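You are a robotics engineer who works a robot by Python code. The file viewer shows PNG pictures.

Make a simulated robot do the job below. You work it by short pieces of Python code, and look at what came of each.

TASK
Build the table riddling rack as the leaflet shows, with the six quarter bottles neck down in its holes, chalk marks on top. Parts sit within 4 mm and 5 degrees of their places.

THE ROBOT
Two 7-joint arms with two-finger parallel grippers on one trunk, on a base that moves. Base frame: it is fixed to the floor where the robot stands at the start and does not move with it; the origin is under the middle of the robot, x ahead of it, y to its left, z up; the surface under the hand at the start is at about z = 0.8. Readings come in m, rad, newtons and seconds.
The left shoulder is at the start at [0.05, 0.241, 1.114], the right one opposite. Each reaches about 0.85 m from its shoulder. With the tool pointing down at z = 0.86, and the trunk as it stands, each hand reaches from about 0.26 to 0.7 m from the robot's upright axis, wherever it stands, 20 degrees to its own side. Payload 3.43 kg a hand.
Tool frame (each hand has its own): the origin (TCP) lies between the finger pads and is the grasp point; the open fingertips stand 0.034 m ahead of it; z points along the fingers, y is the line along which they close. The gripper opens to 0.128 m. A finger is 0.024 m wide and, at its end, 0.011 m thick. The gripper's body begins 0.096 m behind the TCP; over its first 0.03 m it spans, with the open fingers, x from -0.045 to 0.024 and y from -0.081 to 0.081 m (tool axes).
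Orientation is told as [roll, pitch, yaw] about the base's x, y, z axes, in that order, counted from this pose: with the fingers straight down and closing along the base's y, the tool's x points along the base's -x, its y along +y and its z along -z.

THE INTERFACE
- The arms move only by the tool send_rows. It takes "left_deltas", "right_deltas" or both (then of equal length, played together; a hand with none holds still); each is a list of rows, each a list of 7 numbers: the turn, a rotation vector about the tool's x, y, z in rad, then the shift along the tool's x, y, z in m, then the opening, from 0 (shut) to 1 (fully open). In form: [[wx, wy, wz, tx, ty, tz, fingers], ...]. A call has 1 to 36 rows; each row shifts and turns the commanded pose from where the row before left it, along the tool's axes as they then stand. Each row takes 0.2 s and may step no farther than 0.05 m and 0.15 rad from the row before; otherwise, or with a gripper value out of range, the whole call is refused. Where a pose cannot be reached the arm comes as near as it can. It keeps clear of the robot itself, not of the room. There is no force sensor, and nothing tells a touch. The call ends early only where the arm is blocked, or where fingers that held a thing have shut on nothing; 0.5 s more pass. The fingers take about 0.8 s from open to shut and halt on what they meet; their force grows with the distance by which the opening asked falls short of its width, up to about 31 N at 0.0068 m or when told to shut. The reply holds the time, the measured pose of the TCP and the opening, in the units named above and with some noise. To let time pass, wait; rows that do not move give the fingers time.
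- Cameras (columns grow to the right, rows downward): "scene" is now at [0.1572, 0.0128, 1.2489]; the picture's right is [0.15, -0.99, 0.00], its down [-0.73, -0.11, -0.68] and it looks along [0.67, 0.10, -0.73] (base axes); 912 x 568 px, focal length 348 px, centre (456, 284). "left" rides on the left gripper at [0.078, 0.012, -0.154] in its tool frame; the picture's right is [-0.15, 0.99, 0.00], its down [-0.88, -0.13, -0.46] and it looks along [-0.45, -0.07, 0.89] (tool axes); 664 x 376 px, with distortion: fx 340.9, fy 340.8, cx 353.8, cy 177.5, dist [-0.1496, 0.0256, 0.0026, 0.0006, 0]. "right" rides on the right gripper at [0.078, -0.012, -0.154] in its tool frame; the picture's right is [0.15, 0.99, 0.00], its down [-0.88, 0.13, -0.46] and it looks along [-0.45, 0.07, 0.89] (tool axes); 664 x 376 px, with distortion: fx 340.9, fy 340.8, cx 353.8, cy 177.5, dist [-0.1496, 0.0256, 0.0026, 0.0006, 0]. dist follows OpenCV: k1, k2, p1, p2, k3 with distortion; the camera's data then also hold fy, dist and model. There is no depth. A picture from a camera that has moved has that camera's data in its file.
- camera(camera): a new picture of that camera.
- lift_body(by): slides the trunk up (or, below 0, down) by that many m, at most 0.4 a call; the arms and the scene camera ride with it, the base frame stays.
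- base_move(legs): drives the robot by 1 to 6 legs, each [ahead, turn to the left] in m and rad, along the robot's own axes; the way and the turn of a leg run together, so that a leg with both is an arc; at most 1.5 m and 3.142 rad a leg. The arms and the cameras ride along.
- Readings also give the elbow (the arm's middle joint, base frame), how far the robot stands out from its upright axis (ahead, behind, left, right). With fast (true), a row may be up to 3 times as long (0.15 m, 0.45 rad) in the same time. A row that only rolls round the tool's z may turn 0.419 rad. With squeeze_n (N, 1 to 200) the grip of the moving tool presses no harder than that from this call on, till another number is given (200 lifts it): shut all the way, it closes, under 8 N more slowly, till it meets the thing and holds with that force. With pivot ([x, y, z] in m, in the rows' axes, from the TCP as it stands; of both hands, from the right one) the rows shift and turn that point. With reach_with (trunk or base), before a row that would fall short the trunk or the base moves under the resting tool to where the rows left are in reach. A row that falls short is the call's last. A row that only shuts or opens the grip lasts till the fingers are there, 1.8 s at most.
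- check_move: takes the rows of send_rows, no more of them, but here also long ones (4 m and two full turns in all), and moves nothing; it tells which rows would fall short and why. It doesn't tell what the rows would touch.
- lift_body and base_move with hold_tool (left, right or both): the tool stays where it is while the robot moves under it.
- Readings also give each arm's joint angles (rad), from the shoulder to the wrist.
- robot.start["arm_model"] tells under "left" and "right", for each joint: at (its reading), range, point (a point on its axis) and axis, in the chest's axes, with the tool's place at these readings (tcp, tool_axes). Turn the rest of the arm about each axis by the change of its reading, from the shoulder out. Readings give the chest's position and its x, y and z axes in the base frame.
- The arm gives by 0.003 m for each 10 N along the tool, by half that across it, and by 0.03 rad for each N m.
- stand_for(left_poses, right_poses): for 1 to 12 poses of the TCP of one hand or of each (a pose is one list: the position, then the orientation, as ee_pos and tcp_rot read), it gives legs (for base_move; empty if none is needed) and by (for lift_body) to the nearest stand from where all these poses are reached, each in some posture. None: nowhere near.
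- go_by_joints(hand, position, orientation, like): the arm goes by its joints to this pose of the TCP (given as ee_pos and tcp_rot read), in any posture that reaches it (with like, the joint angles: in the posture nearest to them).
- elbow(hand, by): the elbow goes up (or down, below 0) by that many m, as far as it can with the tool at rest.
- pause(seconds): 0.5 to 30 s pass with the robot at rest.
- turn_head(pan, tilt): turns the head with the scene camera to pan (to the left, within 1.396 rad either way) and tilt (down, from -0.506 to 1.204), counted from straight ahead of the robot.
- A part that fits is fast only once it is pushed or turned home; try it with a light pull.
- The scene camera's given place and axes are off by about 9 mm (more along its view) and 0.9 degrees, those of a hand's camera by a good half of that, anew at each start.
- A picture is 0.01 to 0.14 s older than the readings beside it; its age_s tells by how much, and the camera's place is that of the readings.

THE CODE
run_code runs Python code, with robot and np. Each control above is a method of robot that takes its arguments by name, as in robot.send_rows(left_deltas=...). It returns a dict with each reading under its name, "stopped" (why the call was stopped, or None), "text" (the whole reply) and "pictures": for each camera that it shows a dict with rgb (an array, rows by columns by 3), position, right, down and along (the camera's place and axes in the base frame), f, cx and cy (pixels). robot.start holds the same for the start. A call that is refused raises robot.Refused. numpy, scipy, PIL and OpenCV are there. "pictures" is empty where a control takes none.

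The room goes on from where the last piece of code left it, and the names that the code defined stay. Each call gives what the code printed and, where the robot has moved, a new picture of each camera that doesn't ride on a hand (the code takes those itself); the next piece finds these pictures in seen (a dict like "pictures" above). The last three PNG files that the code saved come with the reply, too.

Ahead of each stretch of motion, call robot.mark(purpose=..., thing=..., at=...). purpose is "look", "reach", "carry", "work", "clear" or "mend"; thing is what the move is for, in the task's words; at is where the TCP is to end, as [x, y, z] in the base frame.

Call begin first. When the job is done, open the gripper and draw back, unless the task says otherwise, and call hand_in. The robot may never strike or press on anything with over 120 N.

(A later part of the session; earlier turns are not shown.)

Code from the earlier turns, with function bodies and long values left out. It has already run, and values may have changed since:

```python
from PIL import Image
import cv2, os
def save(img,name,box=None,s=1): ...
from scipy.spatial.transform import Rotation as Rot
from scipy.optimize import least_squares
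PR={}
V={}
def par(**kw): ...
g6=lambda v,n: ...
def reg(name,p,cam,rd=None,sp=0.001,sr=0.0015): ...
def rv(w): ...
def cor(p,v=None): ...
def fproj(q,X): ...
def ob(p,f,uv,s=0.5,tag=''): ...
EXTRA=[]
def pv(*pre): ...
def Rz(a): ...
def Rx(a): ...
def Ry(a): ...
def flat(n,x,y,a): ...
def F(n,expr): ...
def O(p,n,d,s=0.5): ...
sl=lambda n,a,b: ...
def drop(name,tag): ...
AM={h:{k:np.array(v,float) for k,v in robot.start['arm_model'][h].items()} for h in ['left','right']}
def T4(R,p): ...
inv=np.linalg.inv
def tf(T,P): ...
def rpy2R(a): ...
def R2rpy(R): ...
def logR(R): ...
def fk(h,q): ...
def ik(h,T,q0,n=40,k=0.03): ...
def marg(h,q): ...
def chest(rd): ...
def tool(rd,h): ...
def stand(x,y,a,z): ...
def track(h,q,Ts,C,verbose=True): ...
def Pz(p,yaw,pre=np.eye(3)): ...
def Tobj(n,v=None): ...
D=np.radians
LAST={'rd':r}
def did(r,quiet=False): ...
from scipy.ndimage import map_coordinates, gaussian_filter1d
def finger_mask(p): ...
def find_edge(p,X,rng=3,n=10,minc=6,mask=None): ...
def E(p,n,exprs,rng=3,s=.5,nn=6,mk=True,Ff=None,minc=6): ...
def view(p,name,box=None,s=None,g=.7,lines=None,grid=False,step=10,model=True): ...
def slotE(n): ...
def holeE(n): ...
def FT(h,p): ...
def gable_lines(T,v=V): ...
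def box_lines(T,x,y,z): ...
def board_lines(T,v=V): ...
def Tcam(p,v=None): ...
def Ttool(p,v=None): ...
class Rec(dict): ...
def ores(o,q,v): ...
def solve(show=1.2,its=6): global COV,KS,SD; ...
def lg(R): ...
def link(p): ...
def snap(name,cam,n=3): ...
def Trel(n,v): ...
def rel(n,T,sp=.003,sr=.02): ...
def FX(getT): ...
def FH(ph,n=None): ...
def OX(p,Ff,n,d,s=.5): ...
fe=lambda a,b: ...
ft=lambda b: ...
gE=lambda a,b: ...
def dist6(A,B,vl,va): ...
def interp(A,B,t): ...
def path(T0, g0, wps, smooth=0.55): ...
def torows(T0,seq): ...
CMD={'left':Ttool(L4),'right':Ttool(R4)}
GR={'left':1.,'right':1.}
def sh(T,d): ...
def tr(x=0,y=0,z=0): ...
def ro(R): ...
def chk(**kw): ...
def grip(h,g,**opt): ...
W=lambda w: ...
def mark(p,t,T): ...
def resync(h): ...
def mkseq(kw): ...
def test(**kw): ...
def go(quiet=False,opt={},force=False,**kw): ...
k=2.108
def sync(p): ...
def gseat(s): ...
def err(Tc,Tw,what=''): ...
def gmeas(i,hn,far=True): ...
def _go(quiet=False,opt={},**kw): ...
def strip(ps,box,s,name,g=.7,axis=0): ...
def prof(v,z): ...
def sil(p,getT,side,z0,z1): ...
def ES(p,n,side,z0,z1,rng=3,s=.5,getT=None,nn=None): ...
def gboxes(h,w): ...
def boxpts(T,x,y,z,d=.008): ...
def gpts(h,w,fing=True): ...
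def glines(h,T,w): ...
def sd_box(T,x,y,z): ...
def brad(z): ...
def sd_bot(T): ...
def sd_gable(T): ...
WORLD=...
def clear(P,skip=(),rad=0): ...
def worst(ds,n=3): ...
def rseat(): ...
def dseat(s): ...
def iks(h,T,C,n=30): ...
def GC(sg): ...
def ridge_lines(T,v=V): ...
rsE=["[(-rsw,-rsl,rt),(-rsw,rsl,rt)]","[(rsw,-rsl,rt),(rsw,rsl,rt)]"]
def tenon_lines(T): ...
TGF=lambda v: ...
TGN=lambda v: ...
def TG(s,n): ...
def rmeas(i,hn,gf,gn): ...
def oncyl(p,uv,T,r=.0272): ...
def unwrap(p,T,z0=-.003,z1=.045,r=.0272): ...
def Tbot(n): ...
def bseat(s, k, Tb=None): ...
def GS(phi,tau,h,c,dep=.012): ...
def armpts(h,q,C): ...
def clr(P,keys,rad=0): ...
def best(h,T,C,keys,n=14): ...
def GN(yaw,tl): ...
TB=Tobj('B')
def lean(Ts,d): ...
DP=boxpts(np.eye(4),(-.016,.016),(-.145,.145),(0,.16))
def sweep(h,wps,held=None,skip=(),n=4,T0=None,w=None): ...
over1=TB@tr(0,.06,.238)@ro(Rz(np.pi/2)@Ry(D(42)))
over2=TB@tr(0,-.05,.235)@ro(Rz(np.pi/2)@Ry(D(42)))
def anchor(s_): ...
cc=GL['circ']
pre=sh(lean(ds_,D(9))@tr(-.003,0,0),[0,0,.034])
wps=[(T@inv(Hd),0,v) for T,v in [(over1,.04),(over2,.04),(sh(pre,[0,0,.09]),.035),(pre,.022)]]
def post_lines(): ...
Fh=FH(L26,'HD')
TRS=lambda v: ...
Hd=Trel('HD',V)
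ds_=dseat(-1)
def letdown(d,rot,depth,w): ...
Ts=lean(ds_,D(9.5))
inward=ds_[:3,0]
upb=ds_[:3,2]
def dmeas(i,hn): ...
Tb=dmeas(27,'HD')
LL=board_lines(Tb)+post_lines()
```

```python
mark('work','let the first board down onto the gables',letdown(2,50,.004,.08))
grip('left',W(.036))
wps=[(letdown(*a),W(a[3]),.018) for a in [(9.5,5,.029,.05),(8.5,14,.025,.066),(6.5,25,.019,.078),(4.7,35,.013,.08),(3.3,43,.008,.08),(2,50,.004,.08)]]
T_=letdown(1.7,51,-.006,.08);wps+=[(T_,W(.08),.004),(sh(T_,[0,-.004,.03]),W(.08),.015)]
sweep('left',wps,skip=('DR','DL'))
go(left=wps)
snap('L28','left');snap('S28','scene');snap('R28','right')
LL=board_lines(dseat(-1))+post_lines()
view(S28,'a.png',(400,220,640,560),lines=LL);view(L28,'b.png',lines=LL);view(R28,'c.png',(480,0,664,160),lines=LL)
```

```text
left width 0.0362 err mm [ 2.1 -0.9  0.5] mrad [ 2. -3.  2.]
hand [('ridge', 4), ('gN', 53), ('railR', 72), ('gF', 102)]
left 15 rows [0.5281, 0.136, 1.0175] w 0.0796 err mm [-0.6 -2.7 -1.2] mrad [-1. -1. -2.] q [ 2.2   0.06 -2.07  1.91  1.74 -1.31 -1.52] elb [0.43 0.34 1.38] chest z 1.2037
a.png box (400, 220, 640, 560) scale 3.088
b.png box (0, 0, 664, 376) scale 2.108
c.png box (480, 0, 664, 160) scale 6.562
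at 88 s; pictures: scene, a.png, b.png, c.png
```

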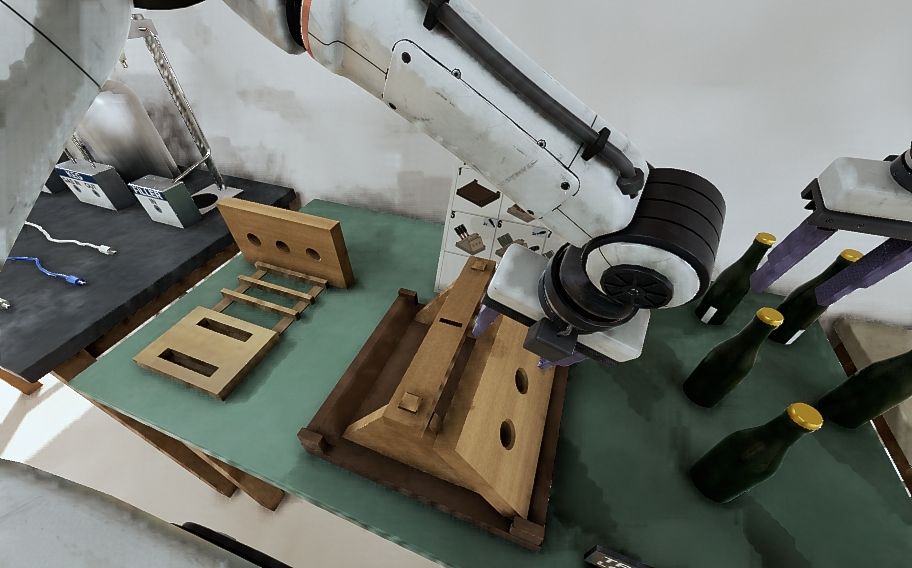

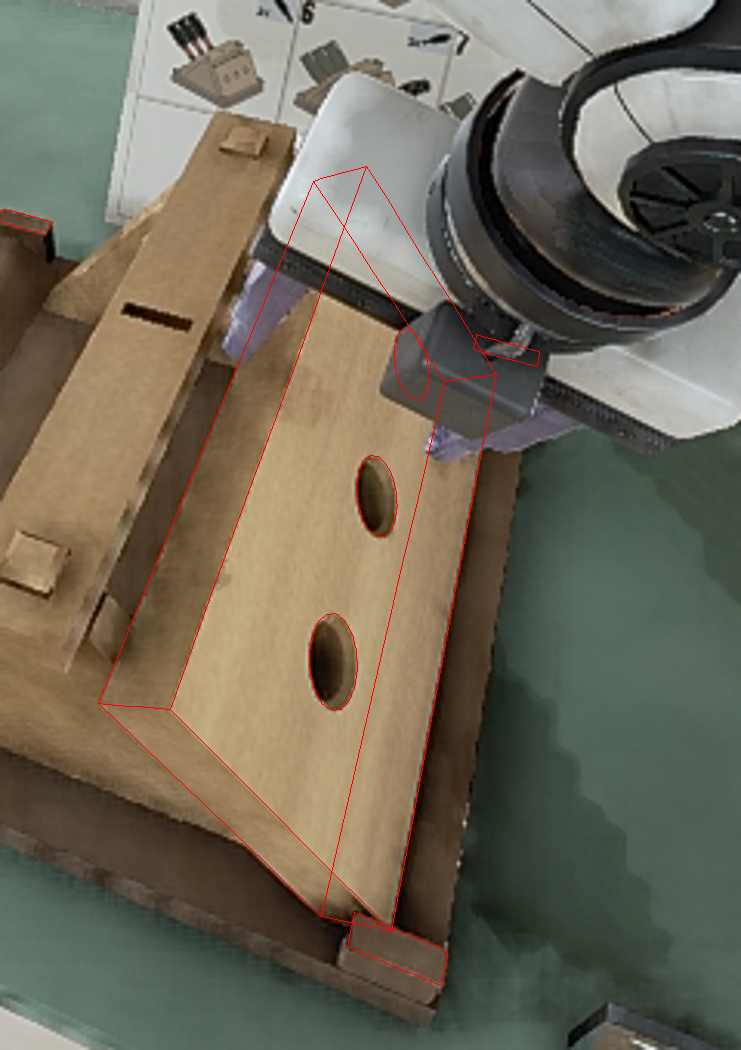

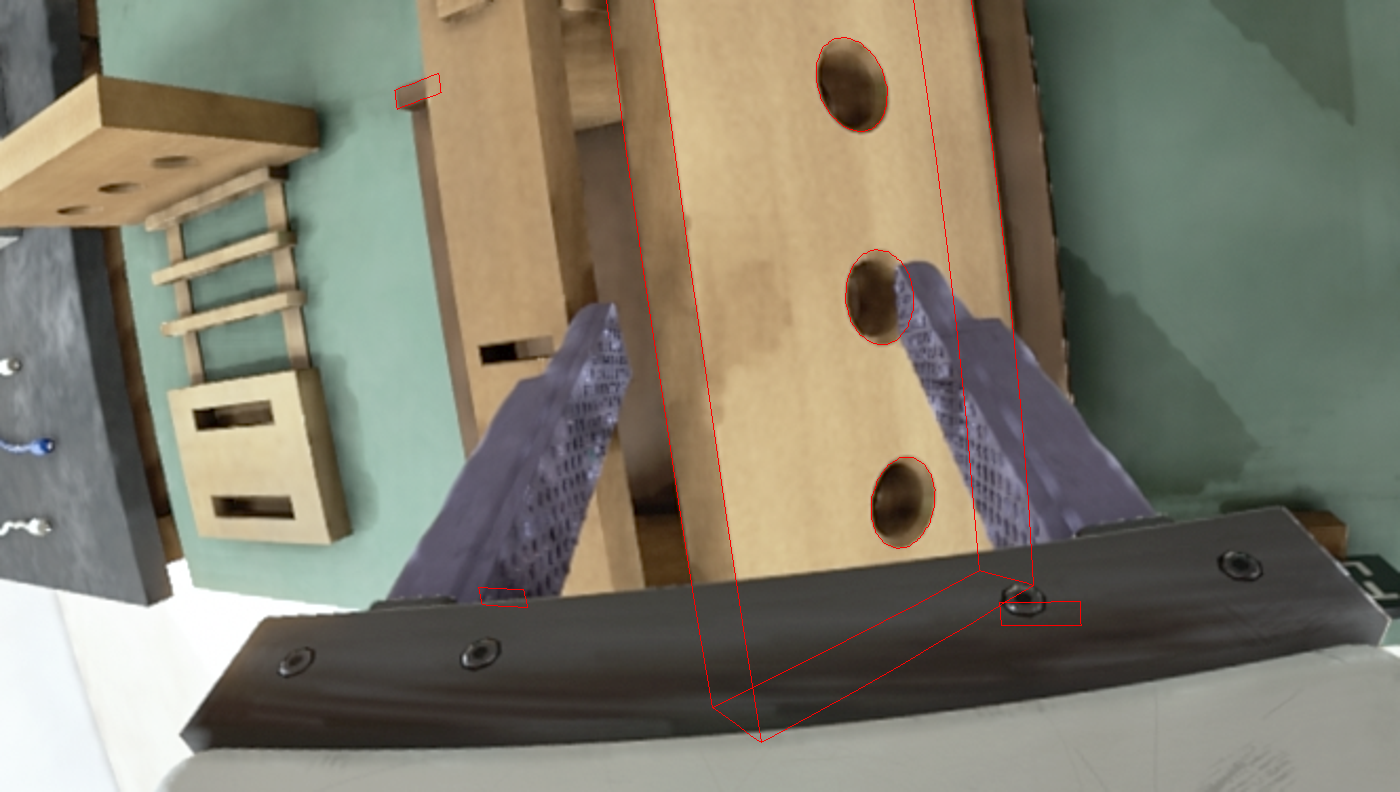

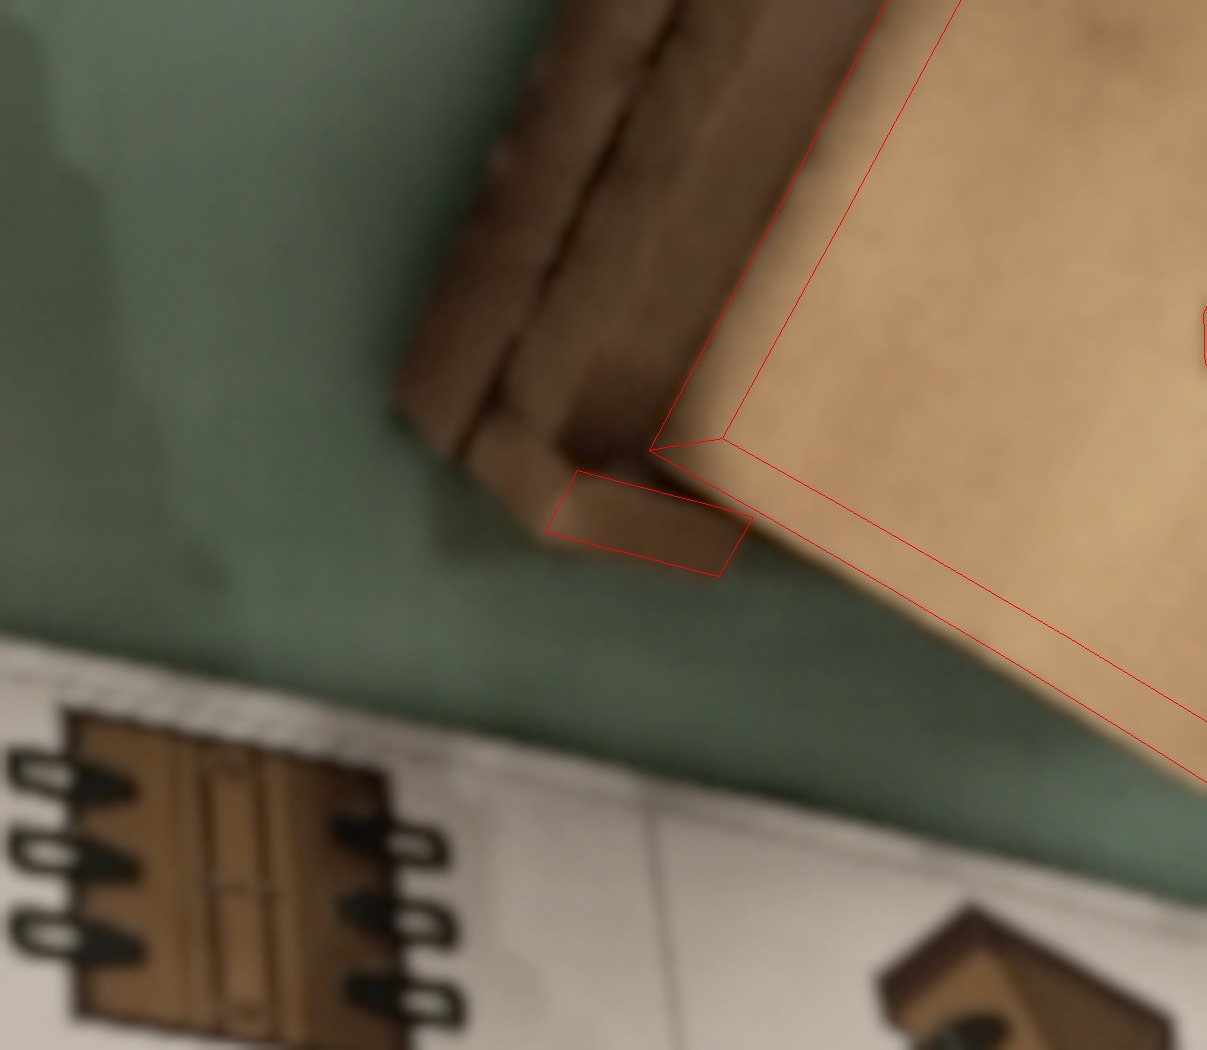

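```python
def dseatv(s,v): return Tobj('B',v)@ro(Rz(-s*np.pi/2))@tr(-v['gw'],0,v['bh'])@ro(Ry(np.pi/2-D(55)))@tr(-v['dt'],0,0)
rel('DRs',np.eye(4),.0015,.008);TDR=lambda v:dseatv(-1,v)@Trel('DRs',v)
def arcs(ks): return [f"circ(-dt,{k_}*ds,dz,dr,{a},{a+1.5})" for k_ in ks for a in (0,1.57,3.14,4.71)]
E(L28,'DRs',arcs([1,-1])+["[(-dt,-.09,0),(-dt,-.02,0)]"],2,.6,nn=3,Ff=FX(TDR));E(S28,'DRs',arcs([1,0])+["[(-dt,-.05,0),(-dt,dl,0)]"],1.5,.5,nn=3,Ff=FX(TDR));anchor(S28)
solve(2);pv('DRs','d');sync(L28)
def GC(sg): return T4(np.array([[0,sg,0],[0,0,sg],[1,0,0.]]).T,[-V['dt']+.025-.034,0,(V['dh']+V['dz']+.0087)/2])
def look(p,z,x):
    z=np.array(z,float);z/=np.linalg.norm(z);x=np.array(x,float);x-=z*(x@z);x/=np.linalg.norm(x);return T4(np.array([x,np.cross(z,x),z]).T,p)
qnow=lambda h:np.array(LAST['rd'][h+'_joint angles']);C=chest(LAST['rd'])
for sg in (1,-1):
    Tc=Tobj('D2')@GC(sg);A=CMD['left']
    w1=sh(interp(A,Tc,.12),[0,0,0]);w1[:3,3]=A[:3,3]+[0,.01,.07]
    w2=interp(A,Tc,.6);w2[:3,3]=[.60,.47,1.06];w2[:3,:3]=Rz(-.25)@w2[:3,:3]
    wps=[(w1,W(.078),.03),(w2,W(.078),.045),(Tc@tr(0,0,-.08),W(.078),.04),(Tc@tr(0,0,-.045),W(.078),.02)]
    print(sg,test(left=wps));sweep('left',wps,skip=('DL',))
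    track('left',qnow('left'),[w[0] for w in wps]+[Tc,sh(Tc,[0,0,.05]),sh(dseat(1)@GC(sg),[0,.03,.05]),dseat(1)@GC(sg)],C)
    chk(left=wps+[(T,.6,0) for T in [Tc,sh(Tc,[0,0,.05]),sh(dseat(1)@GC(sg),[0,.03,.05]),dseat(1)@GC(sg)]])
```

```text
rms 0.328 its 3
DRs_0=0.0012(0.7)  DRs_1=0.0001(0.7)  DRs_2=-0.0000(0.8)  DRs_3=0.0005(4.5)  DRs_4=-0.0024(4.5)  DRs_5=-0.0009(4.2)
dl=0.1448(0.3)  dt=0.0161(0.1)  dh=0.1601(0.3)  ds=0.0799(0.3)  dz=0.0802(0.3)  dr=0.0180(0.1)
1 left hand would fall short: row 17, 18, 19, 20 (row 17: joint 1, 2, 3, 7 at its end (1 is at the shoulder); short by 0.01 m and 0.035 rad; another posture of the arm reaches the last pose; with reach_with the robot looks for a place from which the rows are in reach)
hand [('ridge', 15), ('D2', 20), ('holder', 23), ('DR', 28)]
[0.528 0.148 1.088] q [ 2.31  0.27 -1.94  2.05  1.7  -1.34 -1.38] err 0.0 0.0 marg 0.46 3 elbow [0.41 0.4  1.4 ]
[0.6  0.47 1.06] q [ 1.93  1.86 -1.95  2.14  1.69 -0.56 -2.44] err 0.0001 0.0001 marg 0.37 3 elbow [0.13 0.66 1.17]
[0.659 0.68  0.928] q [ 2.97  2.57 -2.55  1.42  2.01 -0.57 -3.  ] err 0.015 0.015 marg 0.0 0 elbow [0.16 0.53 0.95]
[0.694 0.677 0.928] q [ 2.97  2.57 -2.57  1.44  2.01 -0.53 -3.  ] err 0.0392 0.0392 marg 0.0 0 elbow [0.16 0.53 0.95]
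[0.739 0.673 0.928] q [ 2.97  2.56 -2.57  1.45  2.   -0.53 -3.  ] err 0.0816 0.0816 marg 0.0 0 elbow [0.16 0.54 0.95]
[0.739 0.673 0.978] q [ 2.97  2.47 -2.57  1.54  1.83 -0.5  -2.71] err 0.0696 0.0696 marg 0.0 0 elbow [0.17 0.56 0.97]
[0.554 0.343 1.006] q [ 2.97  2.37 -2.57  2.08  1.88 -1.65 -2.68] err 0.1103 0.1103 marg 0.0 0 elbow [0.17 0.58 0.99]
[0.554 0.313 0.956] q [ 2.97  2.57 -2.57  2.11  1.66 -1.75 -2.8 ] err 0.1287 0.1287 marg 0.0 0 elbow [0.16 0.53 0.95]
CHECK left hand would fall short: row 3, 4, 5, 6, 7, 8 (row 3: joint 1, 2, 3, 7 at its end (1 is at the shoulder); short by 0.033 m and 0.122 rad; another posture of the arm reaches the last pose; with reach_with the robot looks for a place from which the rows are in reach)
-1 left hand would fall short: row 8, 9, 10, 11, 12, 13, 14, 15, 16, 17 (row 8: joint 4 at its end (1 is at the shoulder); short by 0.033 m and 0.105 rad; another posture of the arm reaches the last pose; with reach_with the robot looks for a place from which the rows are in reach)
hand [('ridge', 16), ('D2', 20), ('holder', 23), ('DR', 30)]
[0.528 0.148 1.088] q [ 2.31  0.09 -1.96  1.96  1.73 -1.49 -1.65] err 0.0 0.0 marg 0.49 1 elbow [0.41 0.35 1.41]
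[0.6  0.47 1.06] q [ 1.74  1.76 -1.98  2.47  0.19 -0.84 -2.94] err 0.0208 0.0001 marg 0.04 3 elbow [0.16 0.66 1.19]
[0.659 0.68  0.928] q [ 1.27  1.41 -2.27  1.33 -1.56 -0.99 -1.42] err 0.0001 0.0001 marg 0.29 2 elbow [0.25 0.65 1.17]
[0.694 0.677 0.928] q [ 1.22  1.33 -2.18  1.23 -1.55 -0.94 -1.39] err 0.0001 0.0001 marg 0.39 2 elbow [0.28 0.65 1.16]
[0.739 0.673 0.928] q [ 1.14  1.22 -2.04  1.07 -1.58 -0.87 -1.32] err 0.0 0.0 marg 0.52 2 elbow [0.3  0.63 1.14]
[0.739 0.673 0.978] q [ 1.21  1.35 -1.93  1.23 -1.66 -0.72 -1.35] err 0.0 0.0 marg 0.63 2 elbow [0.27 0.65 1.17]
[0.554 0.343 1.006] q [ 1.83  0.94 -2.57  1.33 -2.86 -1.27 -0.65] err 0.0951 0.0951 marg 0.0 2 elbow [0.38 0.58 1.24]
[0.554 0.313 0.956] q [ 1.78  0.93 -2.57  1.47 -2.86 -1.03 -0.74] err 0.0733 0.0733 marg 0.0 2 elbow [0.39 0.58 1.23]
CHECK left hand would fall short: row 2, 3, 7, 8 (row 2: joint 4 at its end (1 is at the shoulder); short by 0.154 m and 0.454 rad; another posture of the arm reaches the last pose; with reach_with the robot looks for a place from which the rows are in reach)
at 88 s; pictures: scene
```

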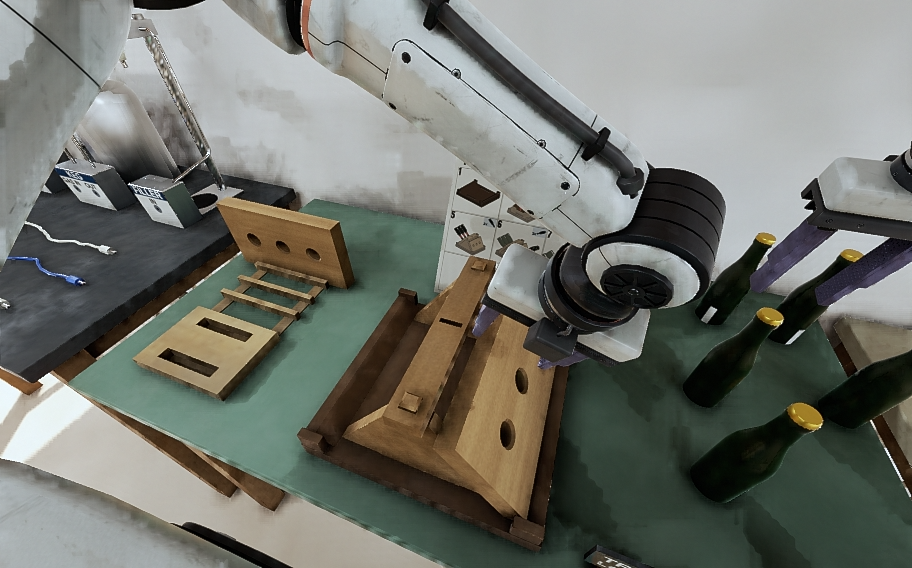

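```python
def jpath(h,q0,q1,T0,T1,C,n=8):
    E0=T0.copy();F0=C@fk(h,q0)[0];F1=C@fk(h,q1)[0];out=[]
    for t in np.linspace(0,1,n+1)[1:]:
        out.append(C@fk(h,q0+(q1-q0)*t)[0]@interp(inv(F0)@T0,inv(F1)@T1,t))
    return out
def path(T0,g0,wps,smooth=.55):
    Ts=[T0];gs=[g0];K=10
    for T,g,vl in wps:
        A=Ts[-1];ga=gs[-1];n=max(3,int(np.ceil(K*dist6(A,T,vl,min(.14,vl*5)))))
        for i in range(1,n+1): Ts.append(interp(A,T,i/n));gs.append(ga+(g-ga)*i/n)
    pad=int(np.ceil(smooth*K*1.5));ex=(-(len(Ts)-1+2*pad))%K
    Ts=[Ts[0]]*pad+Ts+[Ts[-1]]*(pad+ex);gs=[gs[0]]*pad+gs+[gs[-1]]*(pad+ex)
    P=np.array([T[:3,3] for T in Ts]);Q=Rot.from_matrix([T[:3,:3] for T in Ts]).as_quat()
    for i in range(1,len(Q)):
        if Q[i]@Q[i-1]<0:Q[i]*=-1
    P=gaussian_filter1d(P,smooth*K,axis=0,mode='nearest');Q=gaussian_filter1d(Q,smooth*K,axis=0,mode='nearest')
    out=[(T4(Rot.from_quat(Q[i]).as_matrix(),P[i]),gs[i]) for i in range(K,len(P),K)]
    out[-1]=(wps[-1][0],wps[-1][1]);return out
Tc=Tobj('D2')@GC(1);A=CMD['left'];q0=qnow('left')
w1=sh(A,[0,0,.06]);w1b=sh(A,[0,.10,.08]);w1b[:3,:3]=Rx(-.2)@w1b[:3,:3]
qa=track('left',q0,[w1,w1b],C)[-1][0]
w3=sh(Tc@tr(0,0,-.09),[0,0,.02]);qb,e=ik('left',inv(C)@w3,[1.0,1.3,-1.9,1.3,1.3,.8,-1.3]);print(qb,e)
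wps=[(w1,W(.078),.03),(w1b,W(.078),.045)]+[(T,W(.078),.045) for T in jpath('left',qa,qb,w1b,w3,C)]+[(Tc@tr(0,0,-.04),W(.078),.025)]
print(np.array([w[0][:3,3] for w in wps]).round(3))
print(test(left=wps));sweep('left',wps,skip=('DL',))
rest=[Tc,sh(Tc,[0,0,.05]),sh(dseat(1)@GC(1),[0,.03,.05]),dseat(1)@GC(1)]
track('left',qb,rest,C);chk(left=wps+[(T,.6,0) for T in rest])
```

```text
[0.528 0.138 1.078] q [ 2.25  0.13 -1.94  1.88  1.8  -1.46 -1.62] err 0.0 0.0 marg 0.53 1 elbow [0.42 0.36 1.39]
[0.528 0.238 1.098] q [ 2.27  0.65 -1.9   2.18  1.7  -1.42 -1.72] err 0.0 0.0 marg 0.34 3 elbow [0.39 0.51 1.36]
[ 0.9281  1.516  -1.8201  1.4113  1.4882  0.8958 -1.4278] 5.422407467038803e-06
[[0.528 0.138 1.078]
 [0.528 0.238 1.098]
 [0.564 0.199 1.07 ]
 [0.613 0.187 1.052]
 [0.668 0.21  1.033]
 [0.717 0.27  1.007]
 [0.745 0.36  0.976]
 [0.742 0.469 0.949]
 [0.708 0.581 0.937]
 [0.649 0.68  0.948]
 [0.699 0.677 0.928]]
every row is in reach
hand [('ridge', -9), ('gF', -9), ('D2', -6), ('holder', 23)]
[0.739 0.673 0.928] q [ 0.93  1.25 -1.71  1.07  1.43  0.79 -1.31] err 0.0 0.0 marg 0.85 2 elbow [0.29 0.64 1.13]
[0.739 0.673 0.978] q [ 0.98  1.36 -1.64  1.23  1.4   0.67 -1.34] err 0.0 0.0 marg 0.93 2 elbow [0.27 0.65 1.16]
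[0.554 0.343 1.006] q [ 1.31  1.32 -1.46  1.68 -0.69  1.21  0.1 ] err 0.0 0.0 marg 0.8 5 elbow [0.29 0.64 1.18]
[0.554 0.313 0.956] q [ 1.22  1.25 -1.49  1.69 -0.71  1.07  0.05] err 0.0 0.0 marg 0.83 3 elbow [0.31 0.63 1.16]
CHECK every row is in reach
at 88 s; pictures: scene
```

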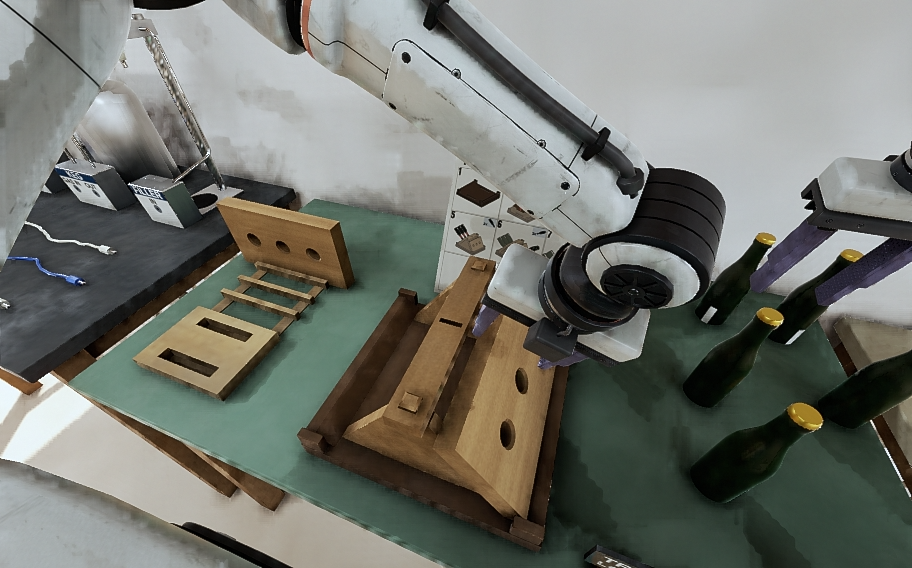

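```python
def hpath(h,q0,q1,T0,T1,pts,C,n=12,ease=lambda t:t):
    # wrist joints blend evenly, the big joints keep the TCP on the polyline
    pts=np.array([T0[:3,3]]+list(pts)+[T1[:3,3]]);s=np.r_[0,np.cumsum(np.linalg.norm(np.diff(pts,axis=0),axis=1))];s/=s[-1]
    F0=C@fk(h,q0)[0];F1=C@fk(h,q1)[0];out=[];qs=[];lo,hi=AM[h]['range'].T
    for t in np.linspace(0,1,n+1)[1:]:
        p=np.array([np.interp(t,s,pts[:,i]) for i in range(3)]);qt=q0+(q1-q0)*ease(t);Dl=interp(inv(F0)@T0,inv(F1)@T1,t)
        o=least_squares(lambda q:np.r_[((C@fk(h,q)[0]@Dl)[:3,3]-p)*100,(q-qt)*[1,.5,1,1,3,3,3]],np.clip(qt,lo+.11,hi-.11),bounds=(lo+.1,hi-.1))
        out.append(C@fk(h,o.x)[0]@Dl);qs.append(o.x)
    out[-1]=T1;return out,np.array(qs)
qa=track('left',q0,[w1],C,False)[-1][0]
Ts_,qs=hpath('left',qa,qb,w1,w3,[[.54,.26,1.09],[.60,.52,1.01]],C)
print(qs.round(2))
wps=[(w1,W(.078),.03)]+[(T,W(.078),.045) for T in Ts_]+[(Tc@tr(0,0,-.04),W(.078),.025)]
print(test(left=wps));sweep('left',wps,skip=('DL',));t_=chk(left=wps+[(T,.6,0) for T in rest])
```

```text
[[ 2.23  0.54 -1.93  2.06  1.8  -1.28 -1.6 ]
 [ 2.16  0.99 -1.89  2.19  1.78 -1.09 -1.59]
 [ 2.02  1.37 -1.85  2.28  1.75 -0.9  -1.57]
 [ 1.87  1.61 -1.83  2.31  1.72 -0.7  -1.56]
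 [ 1.73  1.76 -1.83  2.31  1.69 -0.49 -1.54]
 [ 1.61  1.85 -1.83  2.27  1.66 -0.29 -1.52]
 [ 1.49  1.88 -1.84  2.22  1.62 -0.09 -1.51]
 [ 1.37  1.87 -1.84  2.13  1.59  0.11 -1.49]
 [ 1.26  1.82 -1.85  2.01  1.56  0.32 -1.48]
 [ 1.14  1.75 -1.84  1.86  1.53  0.51 -1.46]
 [ 1.03  1.64 -1.83  1.66  1.51  0.71 -1.44]
 [ 0.93  1.52 -1.82  1.41  1.49  0.9  -1.43]]
every row is in reach
hand [('D2', 15), ('ridge', 16), ('holder', 23), ('DR', 29)]
CHECK every row is in reach
at 88 s; pictures: scene
```

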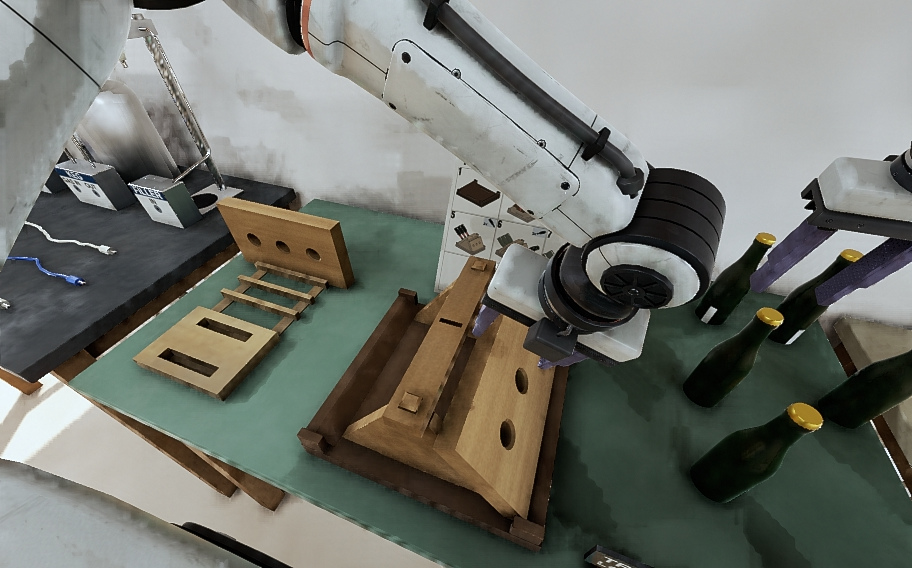

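```python
mark('reach','second board of the riddling rack',Tc)
go(left=wps)
snap('L29','left');snap('S29','scene')
E(L29,'D2',arcs([1,-1,0])+["[(-dt,.03,dh),(-dt,.1,dh)]","[(-dt,-.1,dh),(-dt,-.03,dh)]"],4,.6,nn=3)
solve(2);sync(L29);Tc=Tobj('D2')@GC(1);err(CMD['left'],Tc,'tool');pv('D2','d')
view(L29,'a.png',lines=[tf(Tobj('D2'),cc(-.012,k_*V['ds'],V['dz'],.0148)) for k_ in(1,0,-1)]+[tf(Tobj('D2'),cc(.012,V['ds'],V['dz'],.0148))])
```

```text
left 28 rows [0.7002, 0.6757, 0.9284] w 0.0796 err mm [ 1.4 -0.8  0.6] mrad [5. 1. 1.] q [ 0.95  1.34 -1.81  1.21  1.49  0.86 -1.38] elb [0.27 0.64 1.15] chest z 1.2059
Traceback (most recent call last):
  File "code52", line 5, in <module>
    E(L29,'D2',arcs([1,-1,0])+["[(-dt,.03,dh),(-dt,.1,dh)]","[(-dt,-.1,dh),(-dt,-.03,dh)]"],4,.6,nn=3)
    ~^^^^^^^^^^^^^^^^^^^^^^^^^^^^^^^^^^^^^^^^^^^^^^^^^^^^^^^^^^^^^^^^^^^^^^^^^^^^^^^^^^^^^^^^^^^^^^^^^
  File "code12", line 38, in E
    f=(Ff or F)(n,e);pts=find_edge(p,f(V),rng,nn,minc,m)
                                     ~^^^
  File "code8", line 64, in f
    P=np.array(eval(c,{'np':np},v),float)
               ~~~~^^^^^^^^^^^^^^^
NameError: name 'circ' is not defined
at 94 s; pictures: scene
```

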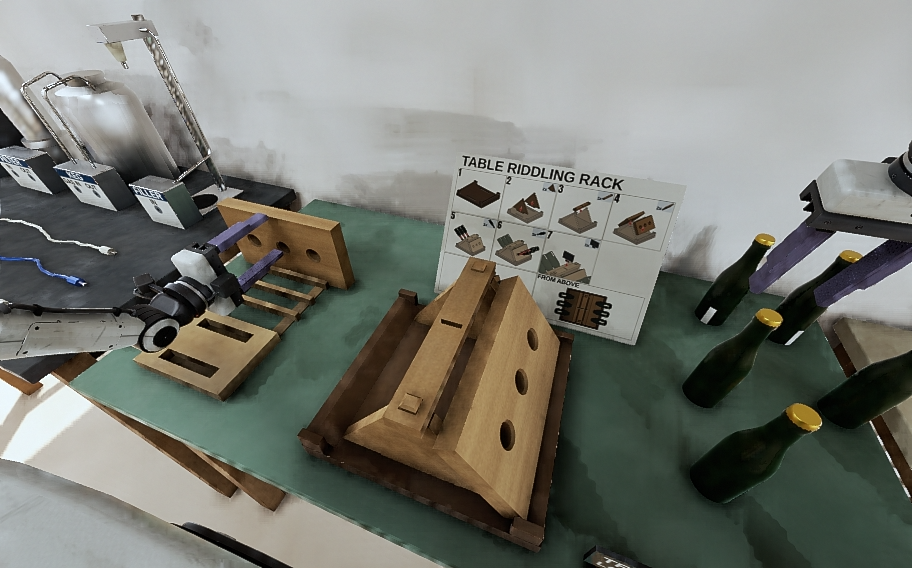

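```python
FO=lambda n:FX(lambda v:Tobj(n,v))
E(L29,'D2',arcs([1,-1,0])+["[(-dt,.03,dh),(-dt,.1,dh)]","[(-dt,-.1,dh),(-dt,-.03,dh)]"],3,.6,nn=3,Ff=FO('D2'))
solve(2);sync(L29);Tc=Tobj('D2')@GC(1);err(CMD['left'],Tc,'tool');pv('D2','d')
view(L29,'a.png',(200,0,520,300),lines=[tf(Tobj('D2'),cc(-.012,k_*V['ds'],V['dz'],.0148)) for k_ in(1,0,-1)]+[tf(Tobj('D2'),cc(.012,V['ds'],V['dz'],.0148))])
```

```text
rms 0.339 its 3
  big L29 ED2:circ(-dt,1*ds,dz,dr,0,1.5) [282.6   7.9] [2.3]
  big L29 ED2:circ(-dt,0*ds,dz,dr,4.71,6.21) [264.7 148.5] [-0.3  2.3]
tool off mm [  0.2   0.7 -38.2] mrad [ 1.1 -0.1  4.2]
D2_x=0.7636(0.4)  D2_y=0.6712(0.4)  D2_a=-0.0783(1.9)
dl=0.1447(0.3)  dt=0.0161(0.1)  dh=0.1602(0.3)  ds=0.0798(0.2)  dz=0.0801(0.3)  dr=0.0179(0.1)
a.png box (200, 0, 520, 300) scale 3.5
at 94 s; pictures: a.png
```

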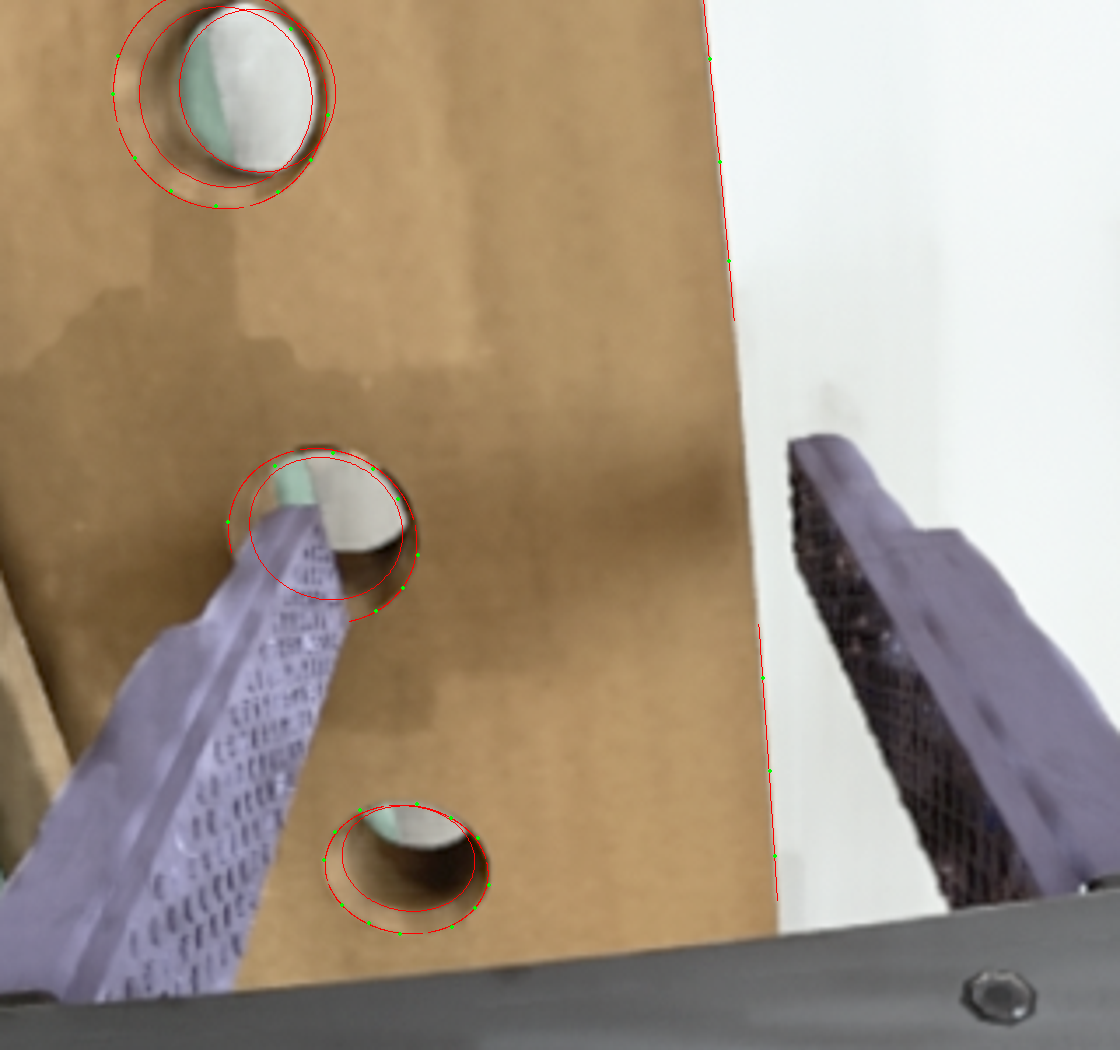

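```python
drop('L29','ED2:circ(-dt,1*ds,dz,dr,0,');drop('L29','ED2:circ(-dt,0*ds,dz,dr,4.71')
go(left=[(Tc@tr(0,.0004,-.028),GR['left'],.008),(Tc@tr(0,.0004,0),GR['left'],.008)])
snap('L30','left')
pts=find_edge(L30,FO('D2')('',"[(-dt,.03,dh),(-dt,.1,dh)]")(V),6);print(len(pts),ores(('L30',FO('D2')('',"[(-dt,.03,dh),(-dt,.1,dh)]"),pts,1,''),cor(L30),V))
grip('left',0)
snap('L31','left');snap('S31','scene')
LL=board_lines(Tobj('D2'))
view(L30,'a.png',(200,0,520,330),s=2.1,lines=LL);view(L31,'b.png',(200,0,520,330),s=2.1,lines=LL)
def cat(names,out,axis=1):
    ims=[np.array(Image.open(n)) for n in names];m=min(i.shape[1-axis] for i in ims)
    save(np.concatenate([i[:m] if axis==1 else i[:,:m] for i in ims],axis),out)
    for n in names:
        if n!=out: os.remove(n)
cat(['a.png','b.png'],'a.png')
```

```text
left 7 rows [0.7368, 0.6738, 0.927] w 0.0796 err mm [-1.8  0.6 -1.1] mrad [-7. -3.  0.] q [ 0.97  1.24 -1.79  1.07  1.47  0.81 -1.32] elb [0.29 0.64 1.14] chest z 1.2059
10 [0.6959 0.5003 0.6466 0.7364 0.7291 0.792  0.6574 0.9425 0.8448 0.8698]
left width 0.0702 err mm [-0.9 -1.2  1.2] mrad [ 8. -5.  1.]
a.png box (200, 0, 520, 330) scale 2.1
b.png box (200, 0, 520, 330) scale 2.1
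at 97 s; pictures: scene, a.png
```

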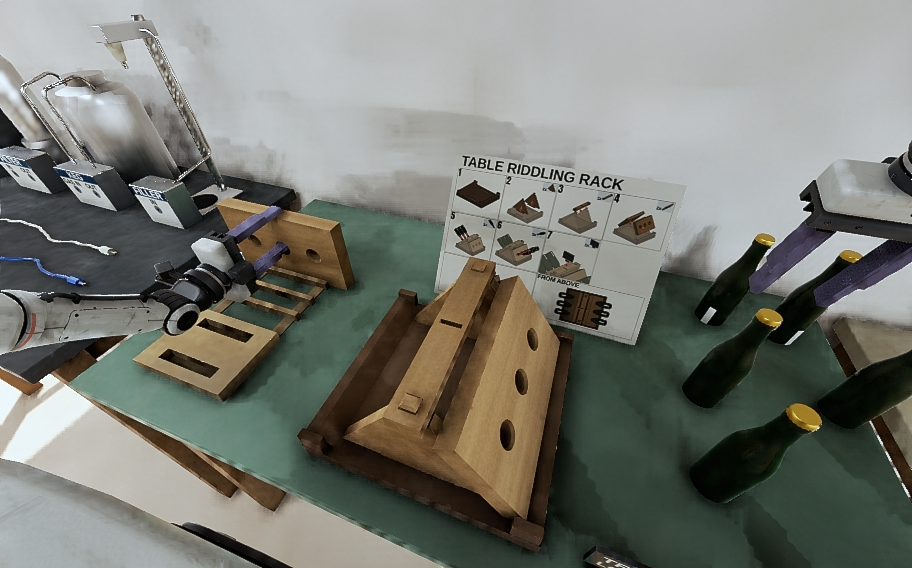

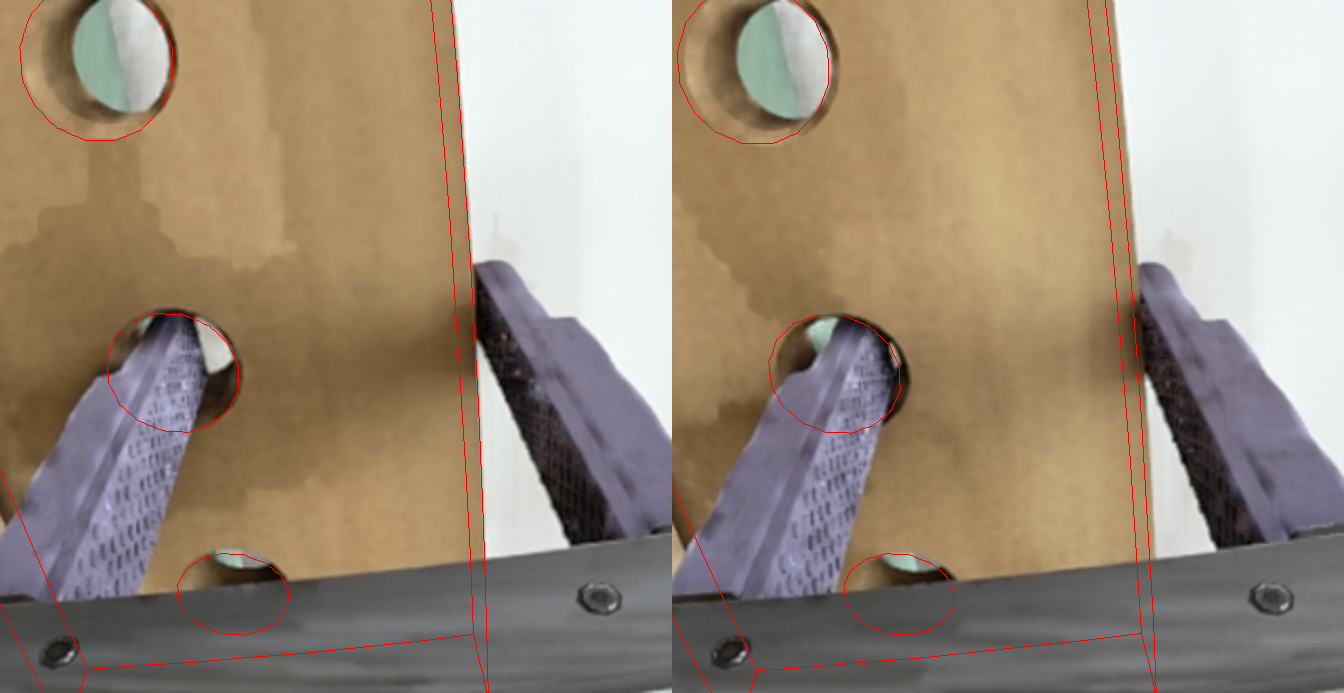

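```python
He=inv(GC(1));He[2,3]+=.001;He[1,3]-=.0006;rel('HE',He,[.0015,.0007,.0007],.01);Fh=FH(L31,'HE')
HEe=["circ(-dt,ds,dz,dr,3.2,4.7)","circ(.012,ds,dz,.015,3.2,4.7)","[(-dt,.03,dh),(-dt,.09,dh)]","[(-dt,-.07,dh),(-dt,-.03,dh)]","circ(-dt,0,dz,dr,1.0,2.3)"]
E(L31,'HE',HEe,4,.6,nn=3,Ff=Fh);solve(2);pv('HE');He=Trel('HE',V)
b0=CMD['left']@He;dl_=dseatv(1,V);pre=sh(dl_@tr(-.003,0,0),[0,0,.036])
mid=TB@tr(.05,.33,.085)@ro(Rz(-D(55))@Ry(D(15)))
wps=[(T@inv(He),0,v) for T,v in [(sh(b0,[0,0,.038]),.013),(sh(b0,[-.03,-.02,.06]),.03),(mid,.04),(sh(pre,[0,.03,.025]),.035),(pre,.015)]]
del WORLD['D2'];sweep('left',wps,tf(He,DP),skip=('DL','table'))
mark('carry','second board to the left side of the rack',dl_@inv(He))
go(left=wps)
snap('L32','left');snap('S32','scene');rel('HE2',He,.001,.006);Fh=FH(L32,'HE2')
E(L32,'HE2',HEe,3,.6,nn=3,Ff=Fh)
LL=board_lines(Ttool(L32)@He)+post_lines()+ridge_lines(TRS(V))
view(S32,'a.png',(270,220,520,480),lines=LL);view(L32,'b.png',lines=LL)
```

```text
rms 0.334 its 3
HE_0=-0.0006(0.9)  HE_1=-0.0006(0.4)  HE_2=-0.0001(0.3)  HE_3=-0.0076(2.5)  HE_4=0.0003(7.3)  HE_5=-0.0033(7.3)
hand [('ridge', 24), ('holder', 28), ('DR', 86), ('gF', 95)]
held [('railL', 10), ('ridge', 14), ('gF', 24), ('gN', 24)]
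left 23 rows [0.5517, 0.3169, 0.9955] w 0.0702 err mm [-2.1  1.1  0.9] mrad [-5.  4.  1.] q [ 1.44  1.29 -1.66  1.73 -0.65  1.09  0.09] elb [0.3  0.64 1.19] chest z 1.2043
a.png box (270, 220, 520, 480) scale 4.038
b.png box (0, 0, 664, 376) scale 2.108
at 103 s; pictures: scene, a.png, b.png
```

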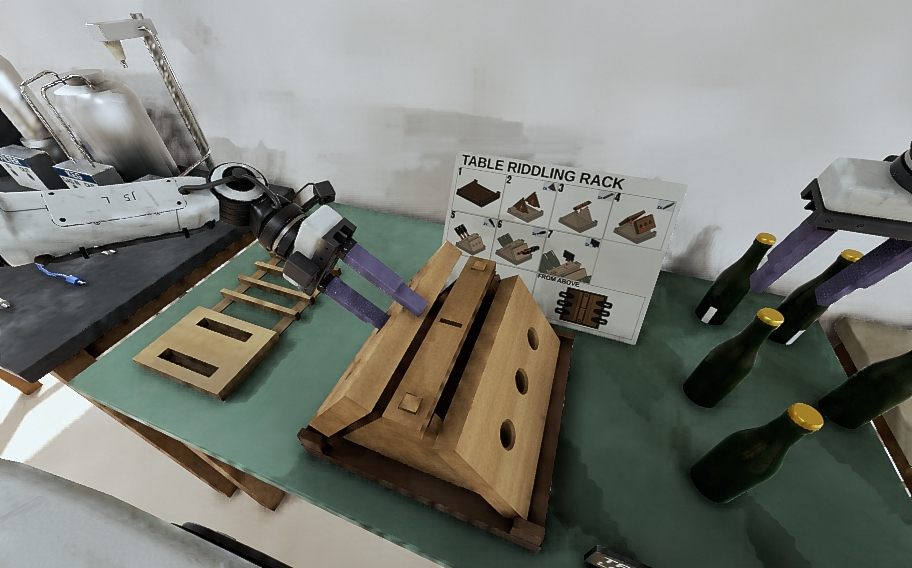

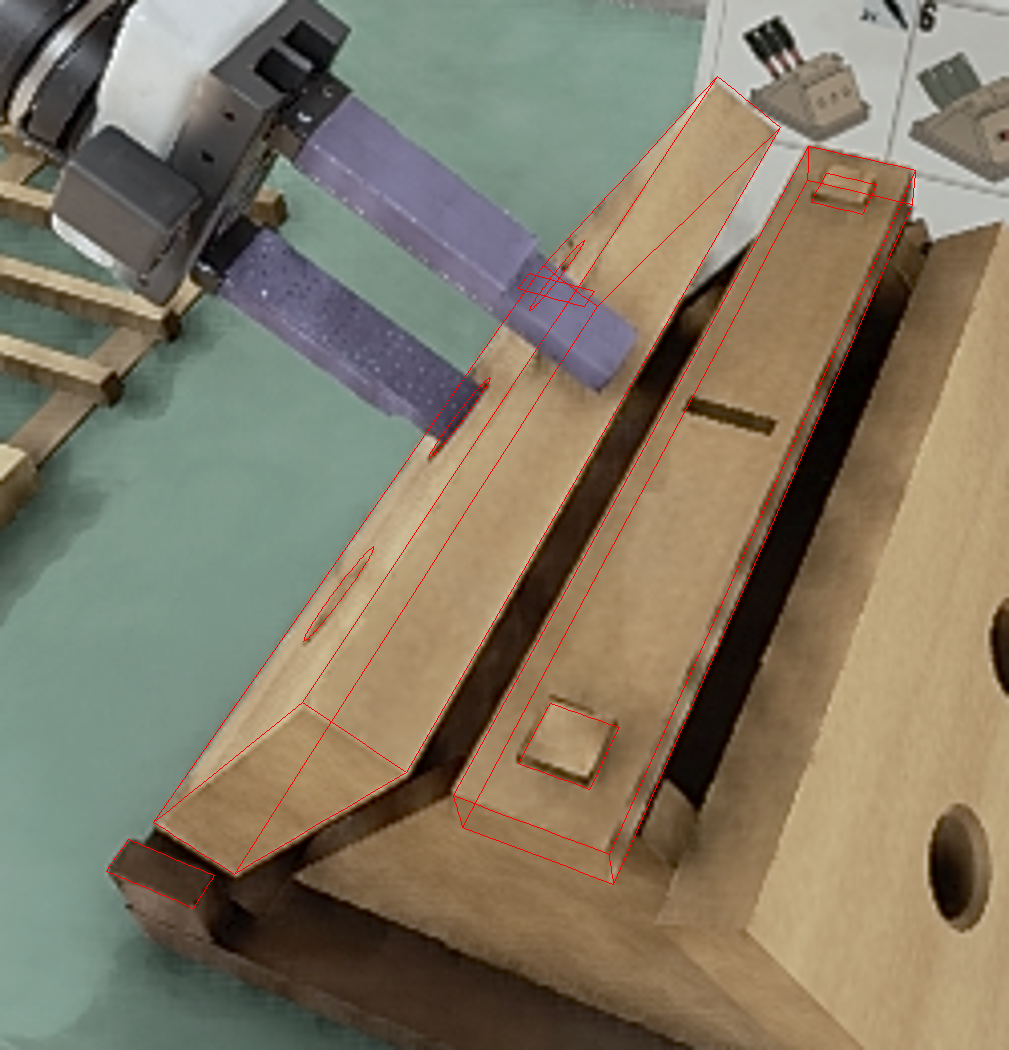

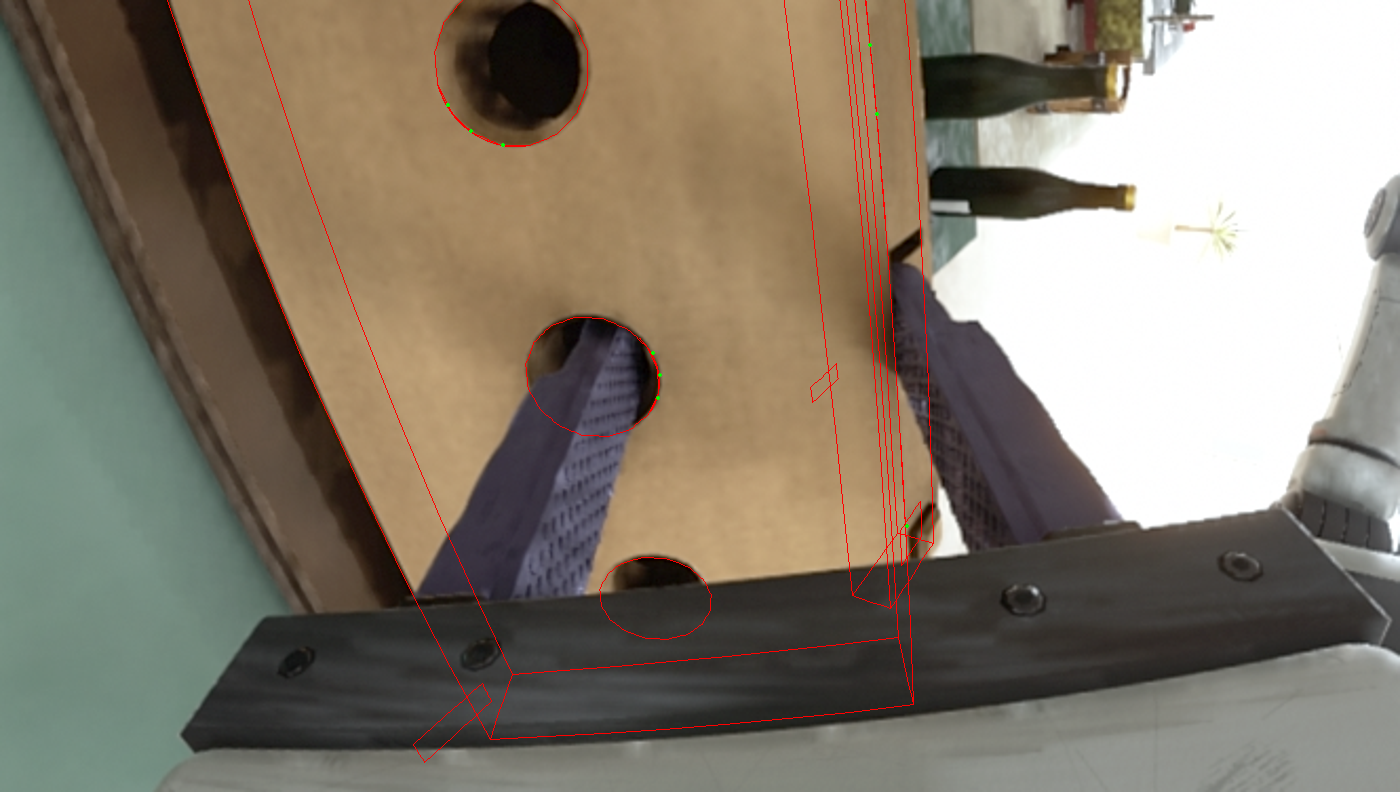

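```python
drop('L32','EHE2:[(-dt,.03');drop('L32','EHE2:[(-dt,-.07')
dbot="[(-dt,-.06,0),(-dt,.1,0)]"
E(L32,'HE2',[dbot],2.5,.6,Ff=Fh)
SE2=["[(-dt,-dl,0),(-dt,-.03,0)]","[(-dt,-dl,0),(dt,-dl,0)]","[(dt,-dl,dh),(dt,.03,dh)]","[(dt,-dl,0),(dt,-dl,dh)]"]
E(S32,'HE2',SE2,2,.4,Ff=Fh);anchor(S32);E(S32,'B',["[(-bpo,bpY,bph),(-bpi,bpY,bph)]"],2,.6);E(S32,'DRs',arcs([1,0,-1]),1.5,.5,nn=3,Ff=FX(TDR))
solve(2);sync(L32);He=Trel('HE2',V);dl_=dseatv(1,V);err(CMD['left']@He,dl_,'board')
go(left=[(dl_@tr(-.014,0,.022)@inv(He),0,.008),(dl_@tr(-.002,0,.006)@inv(He),0,.007),(dl_@tr(.0025,0,-.002)@inv(He),0,.004)])
snap('L33','left');snap('S33','scene');Fh=FH(L33,'HE2')
E(L33,'HE2',[dbot,HEe[0]],2.5,.6,Ff=Fh);E(S33,'HE2',SE2[:1],2,.4,Ff=Fh);anchor(S33);solve(2);err(Ttool(L33)@Trel('HE2',V),dseatv(1,V),'board')
view(S33,'a.png',(270,220,520,480),lines=board_lines(dseatv(1,V))+post_lines())
```

```text
rms 0.331 its 3
board off mm [-22.8  -2.5  31. ] mrad [-3.4 -6.2  0.9]
left 9 rows [0.5549, 0.3146, 0.9568] w 0.0702 err mm [1.2 1.5 2.8] mrad [-0. -0.  1.] q [ 1.36  1.25 -1.67  1.69 -0.65  1.04  0.  ] elb [0.31 0.63 1.18] chest z 1.2044
rms 0.331 its 3
board off mm [-0.9  0.5 -0.9] mrad [ 0.8  0.3 -0.6]
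a.png box (270, 220, 520, 480) scale 4.038
at 105 s; pictures: scene, a.png
```

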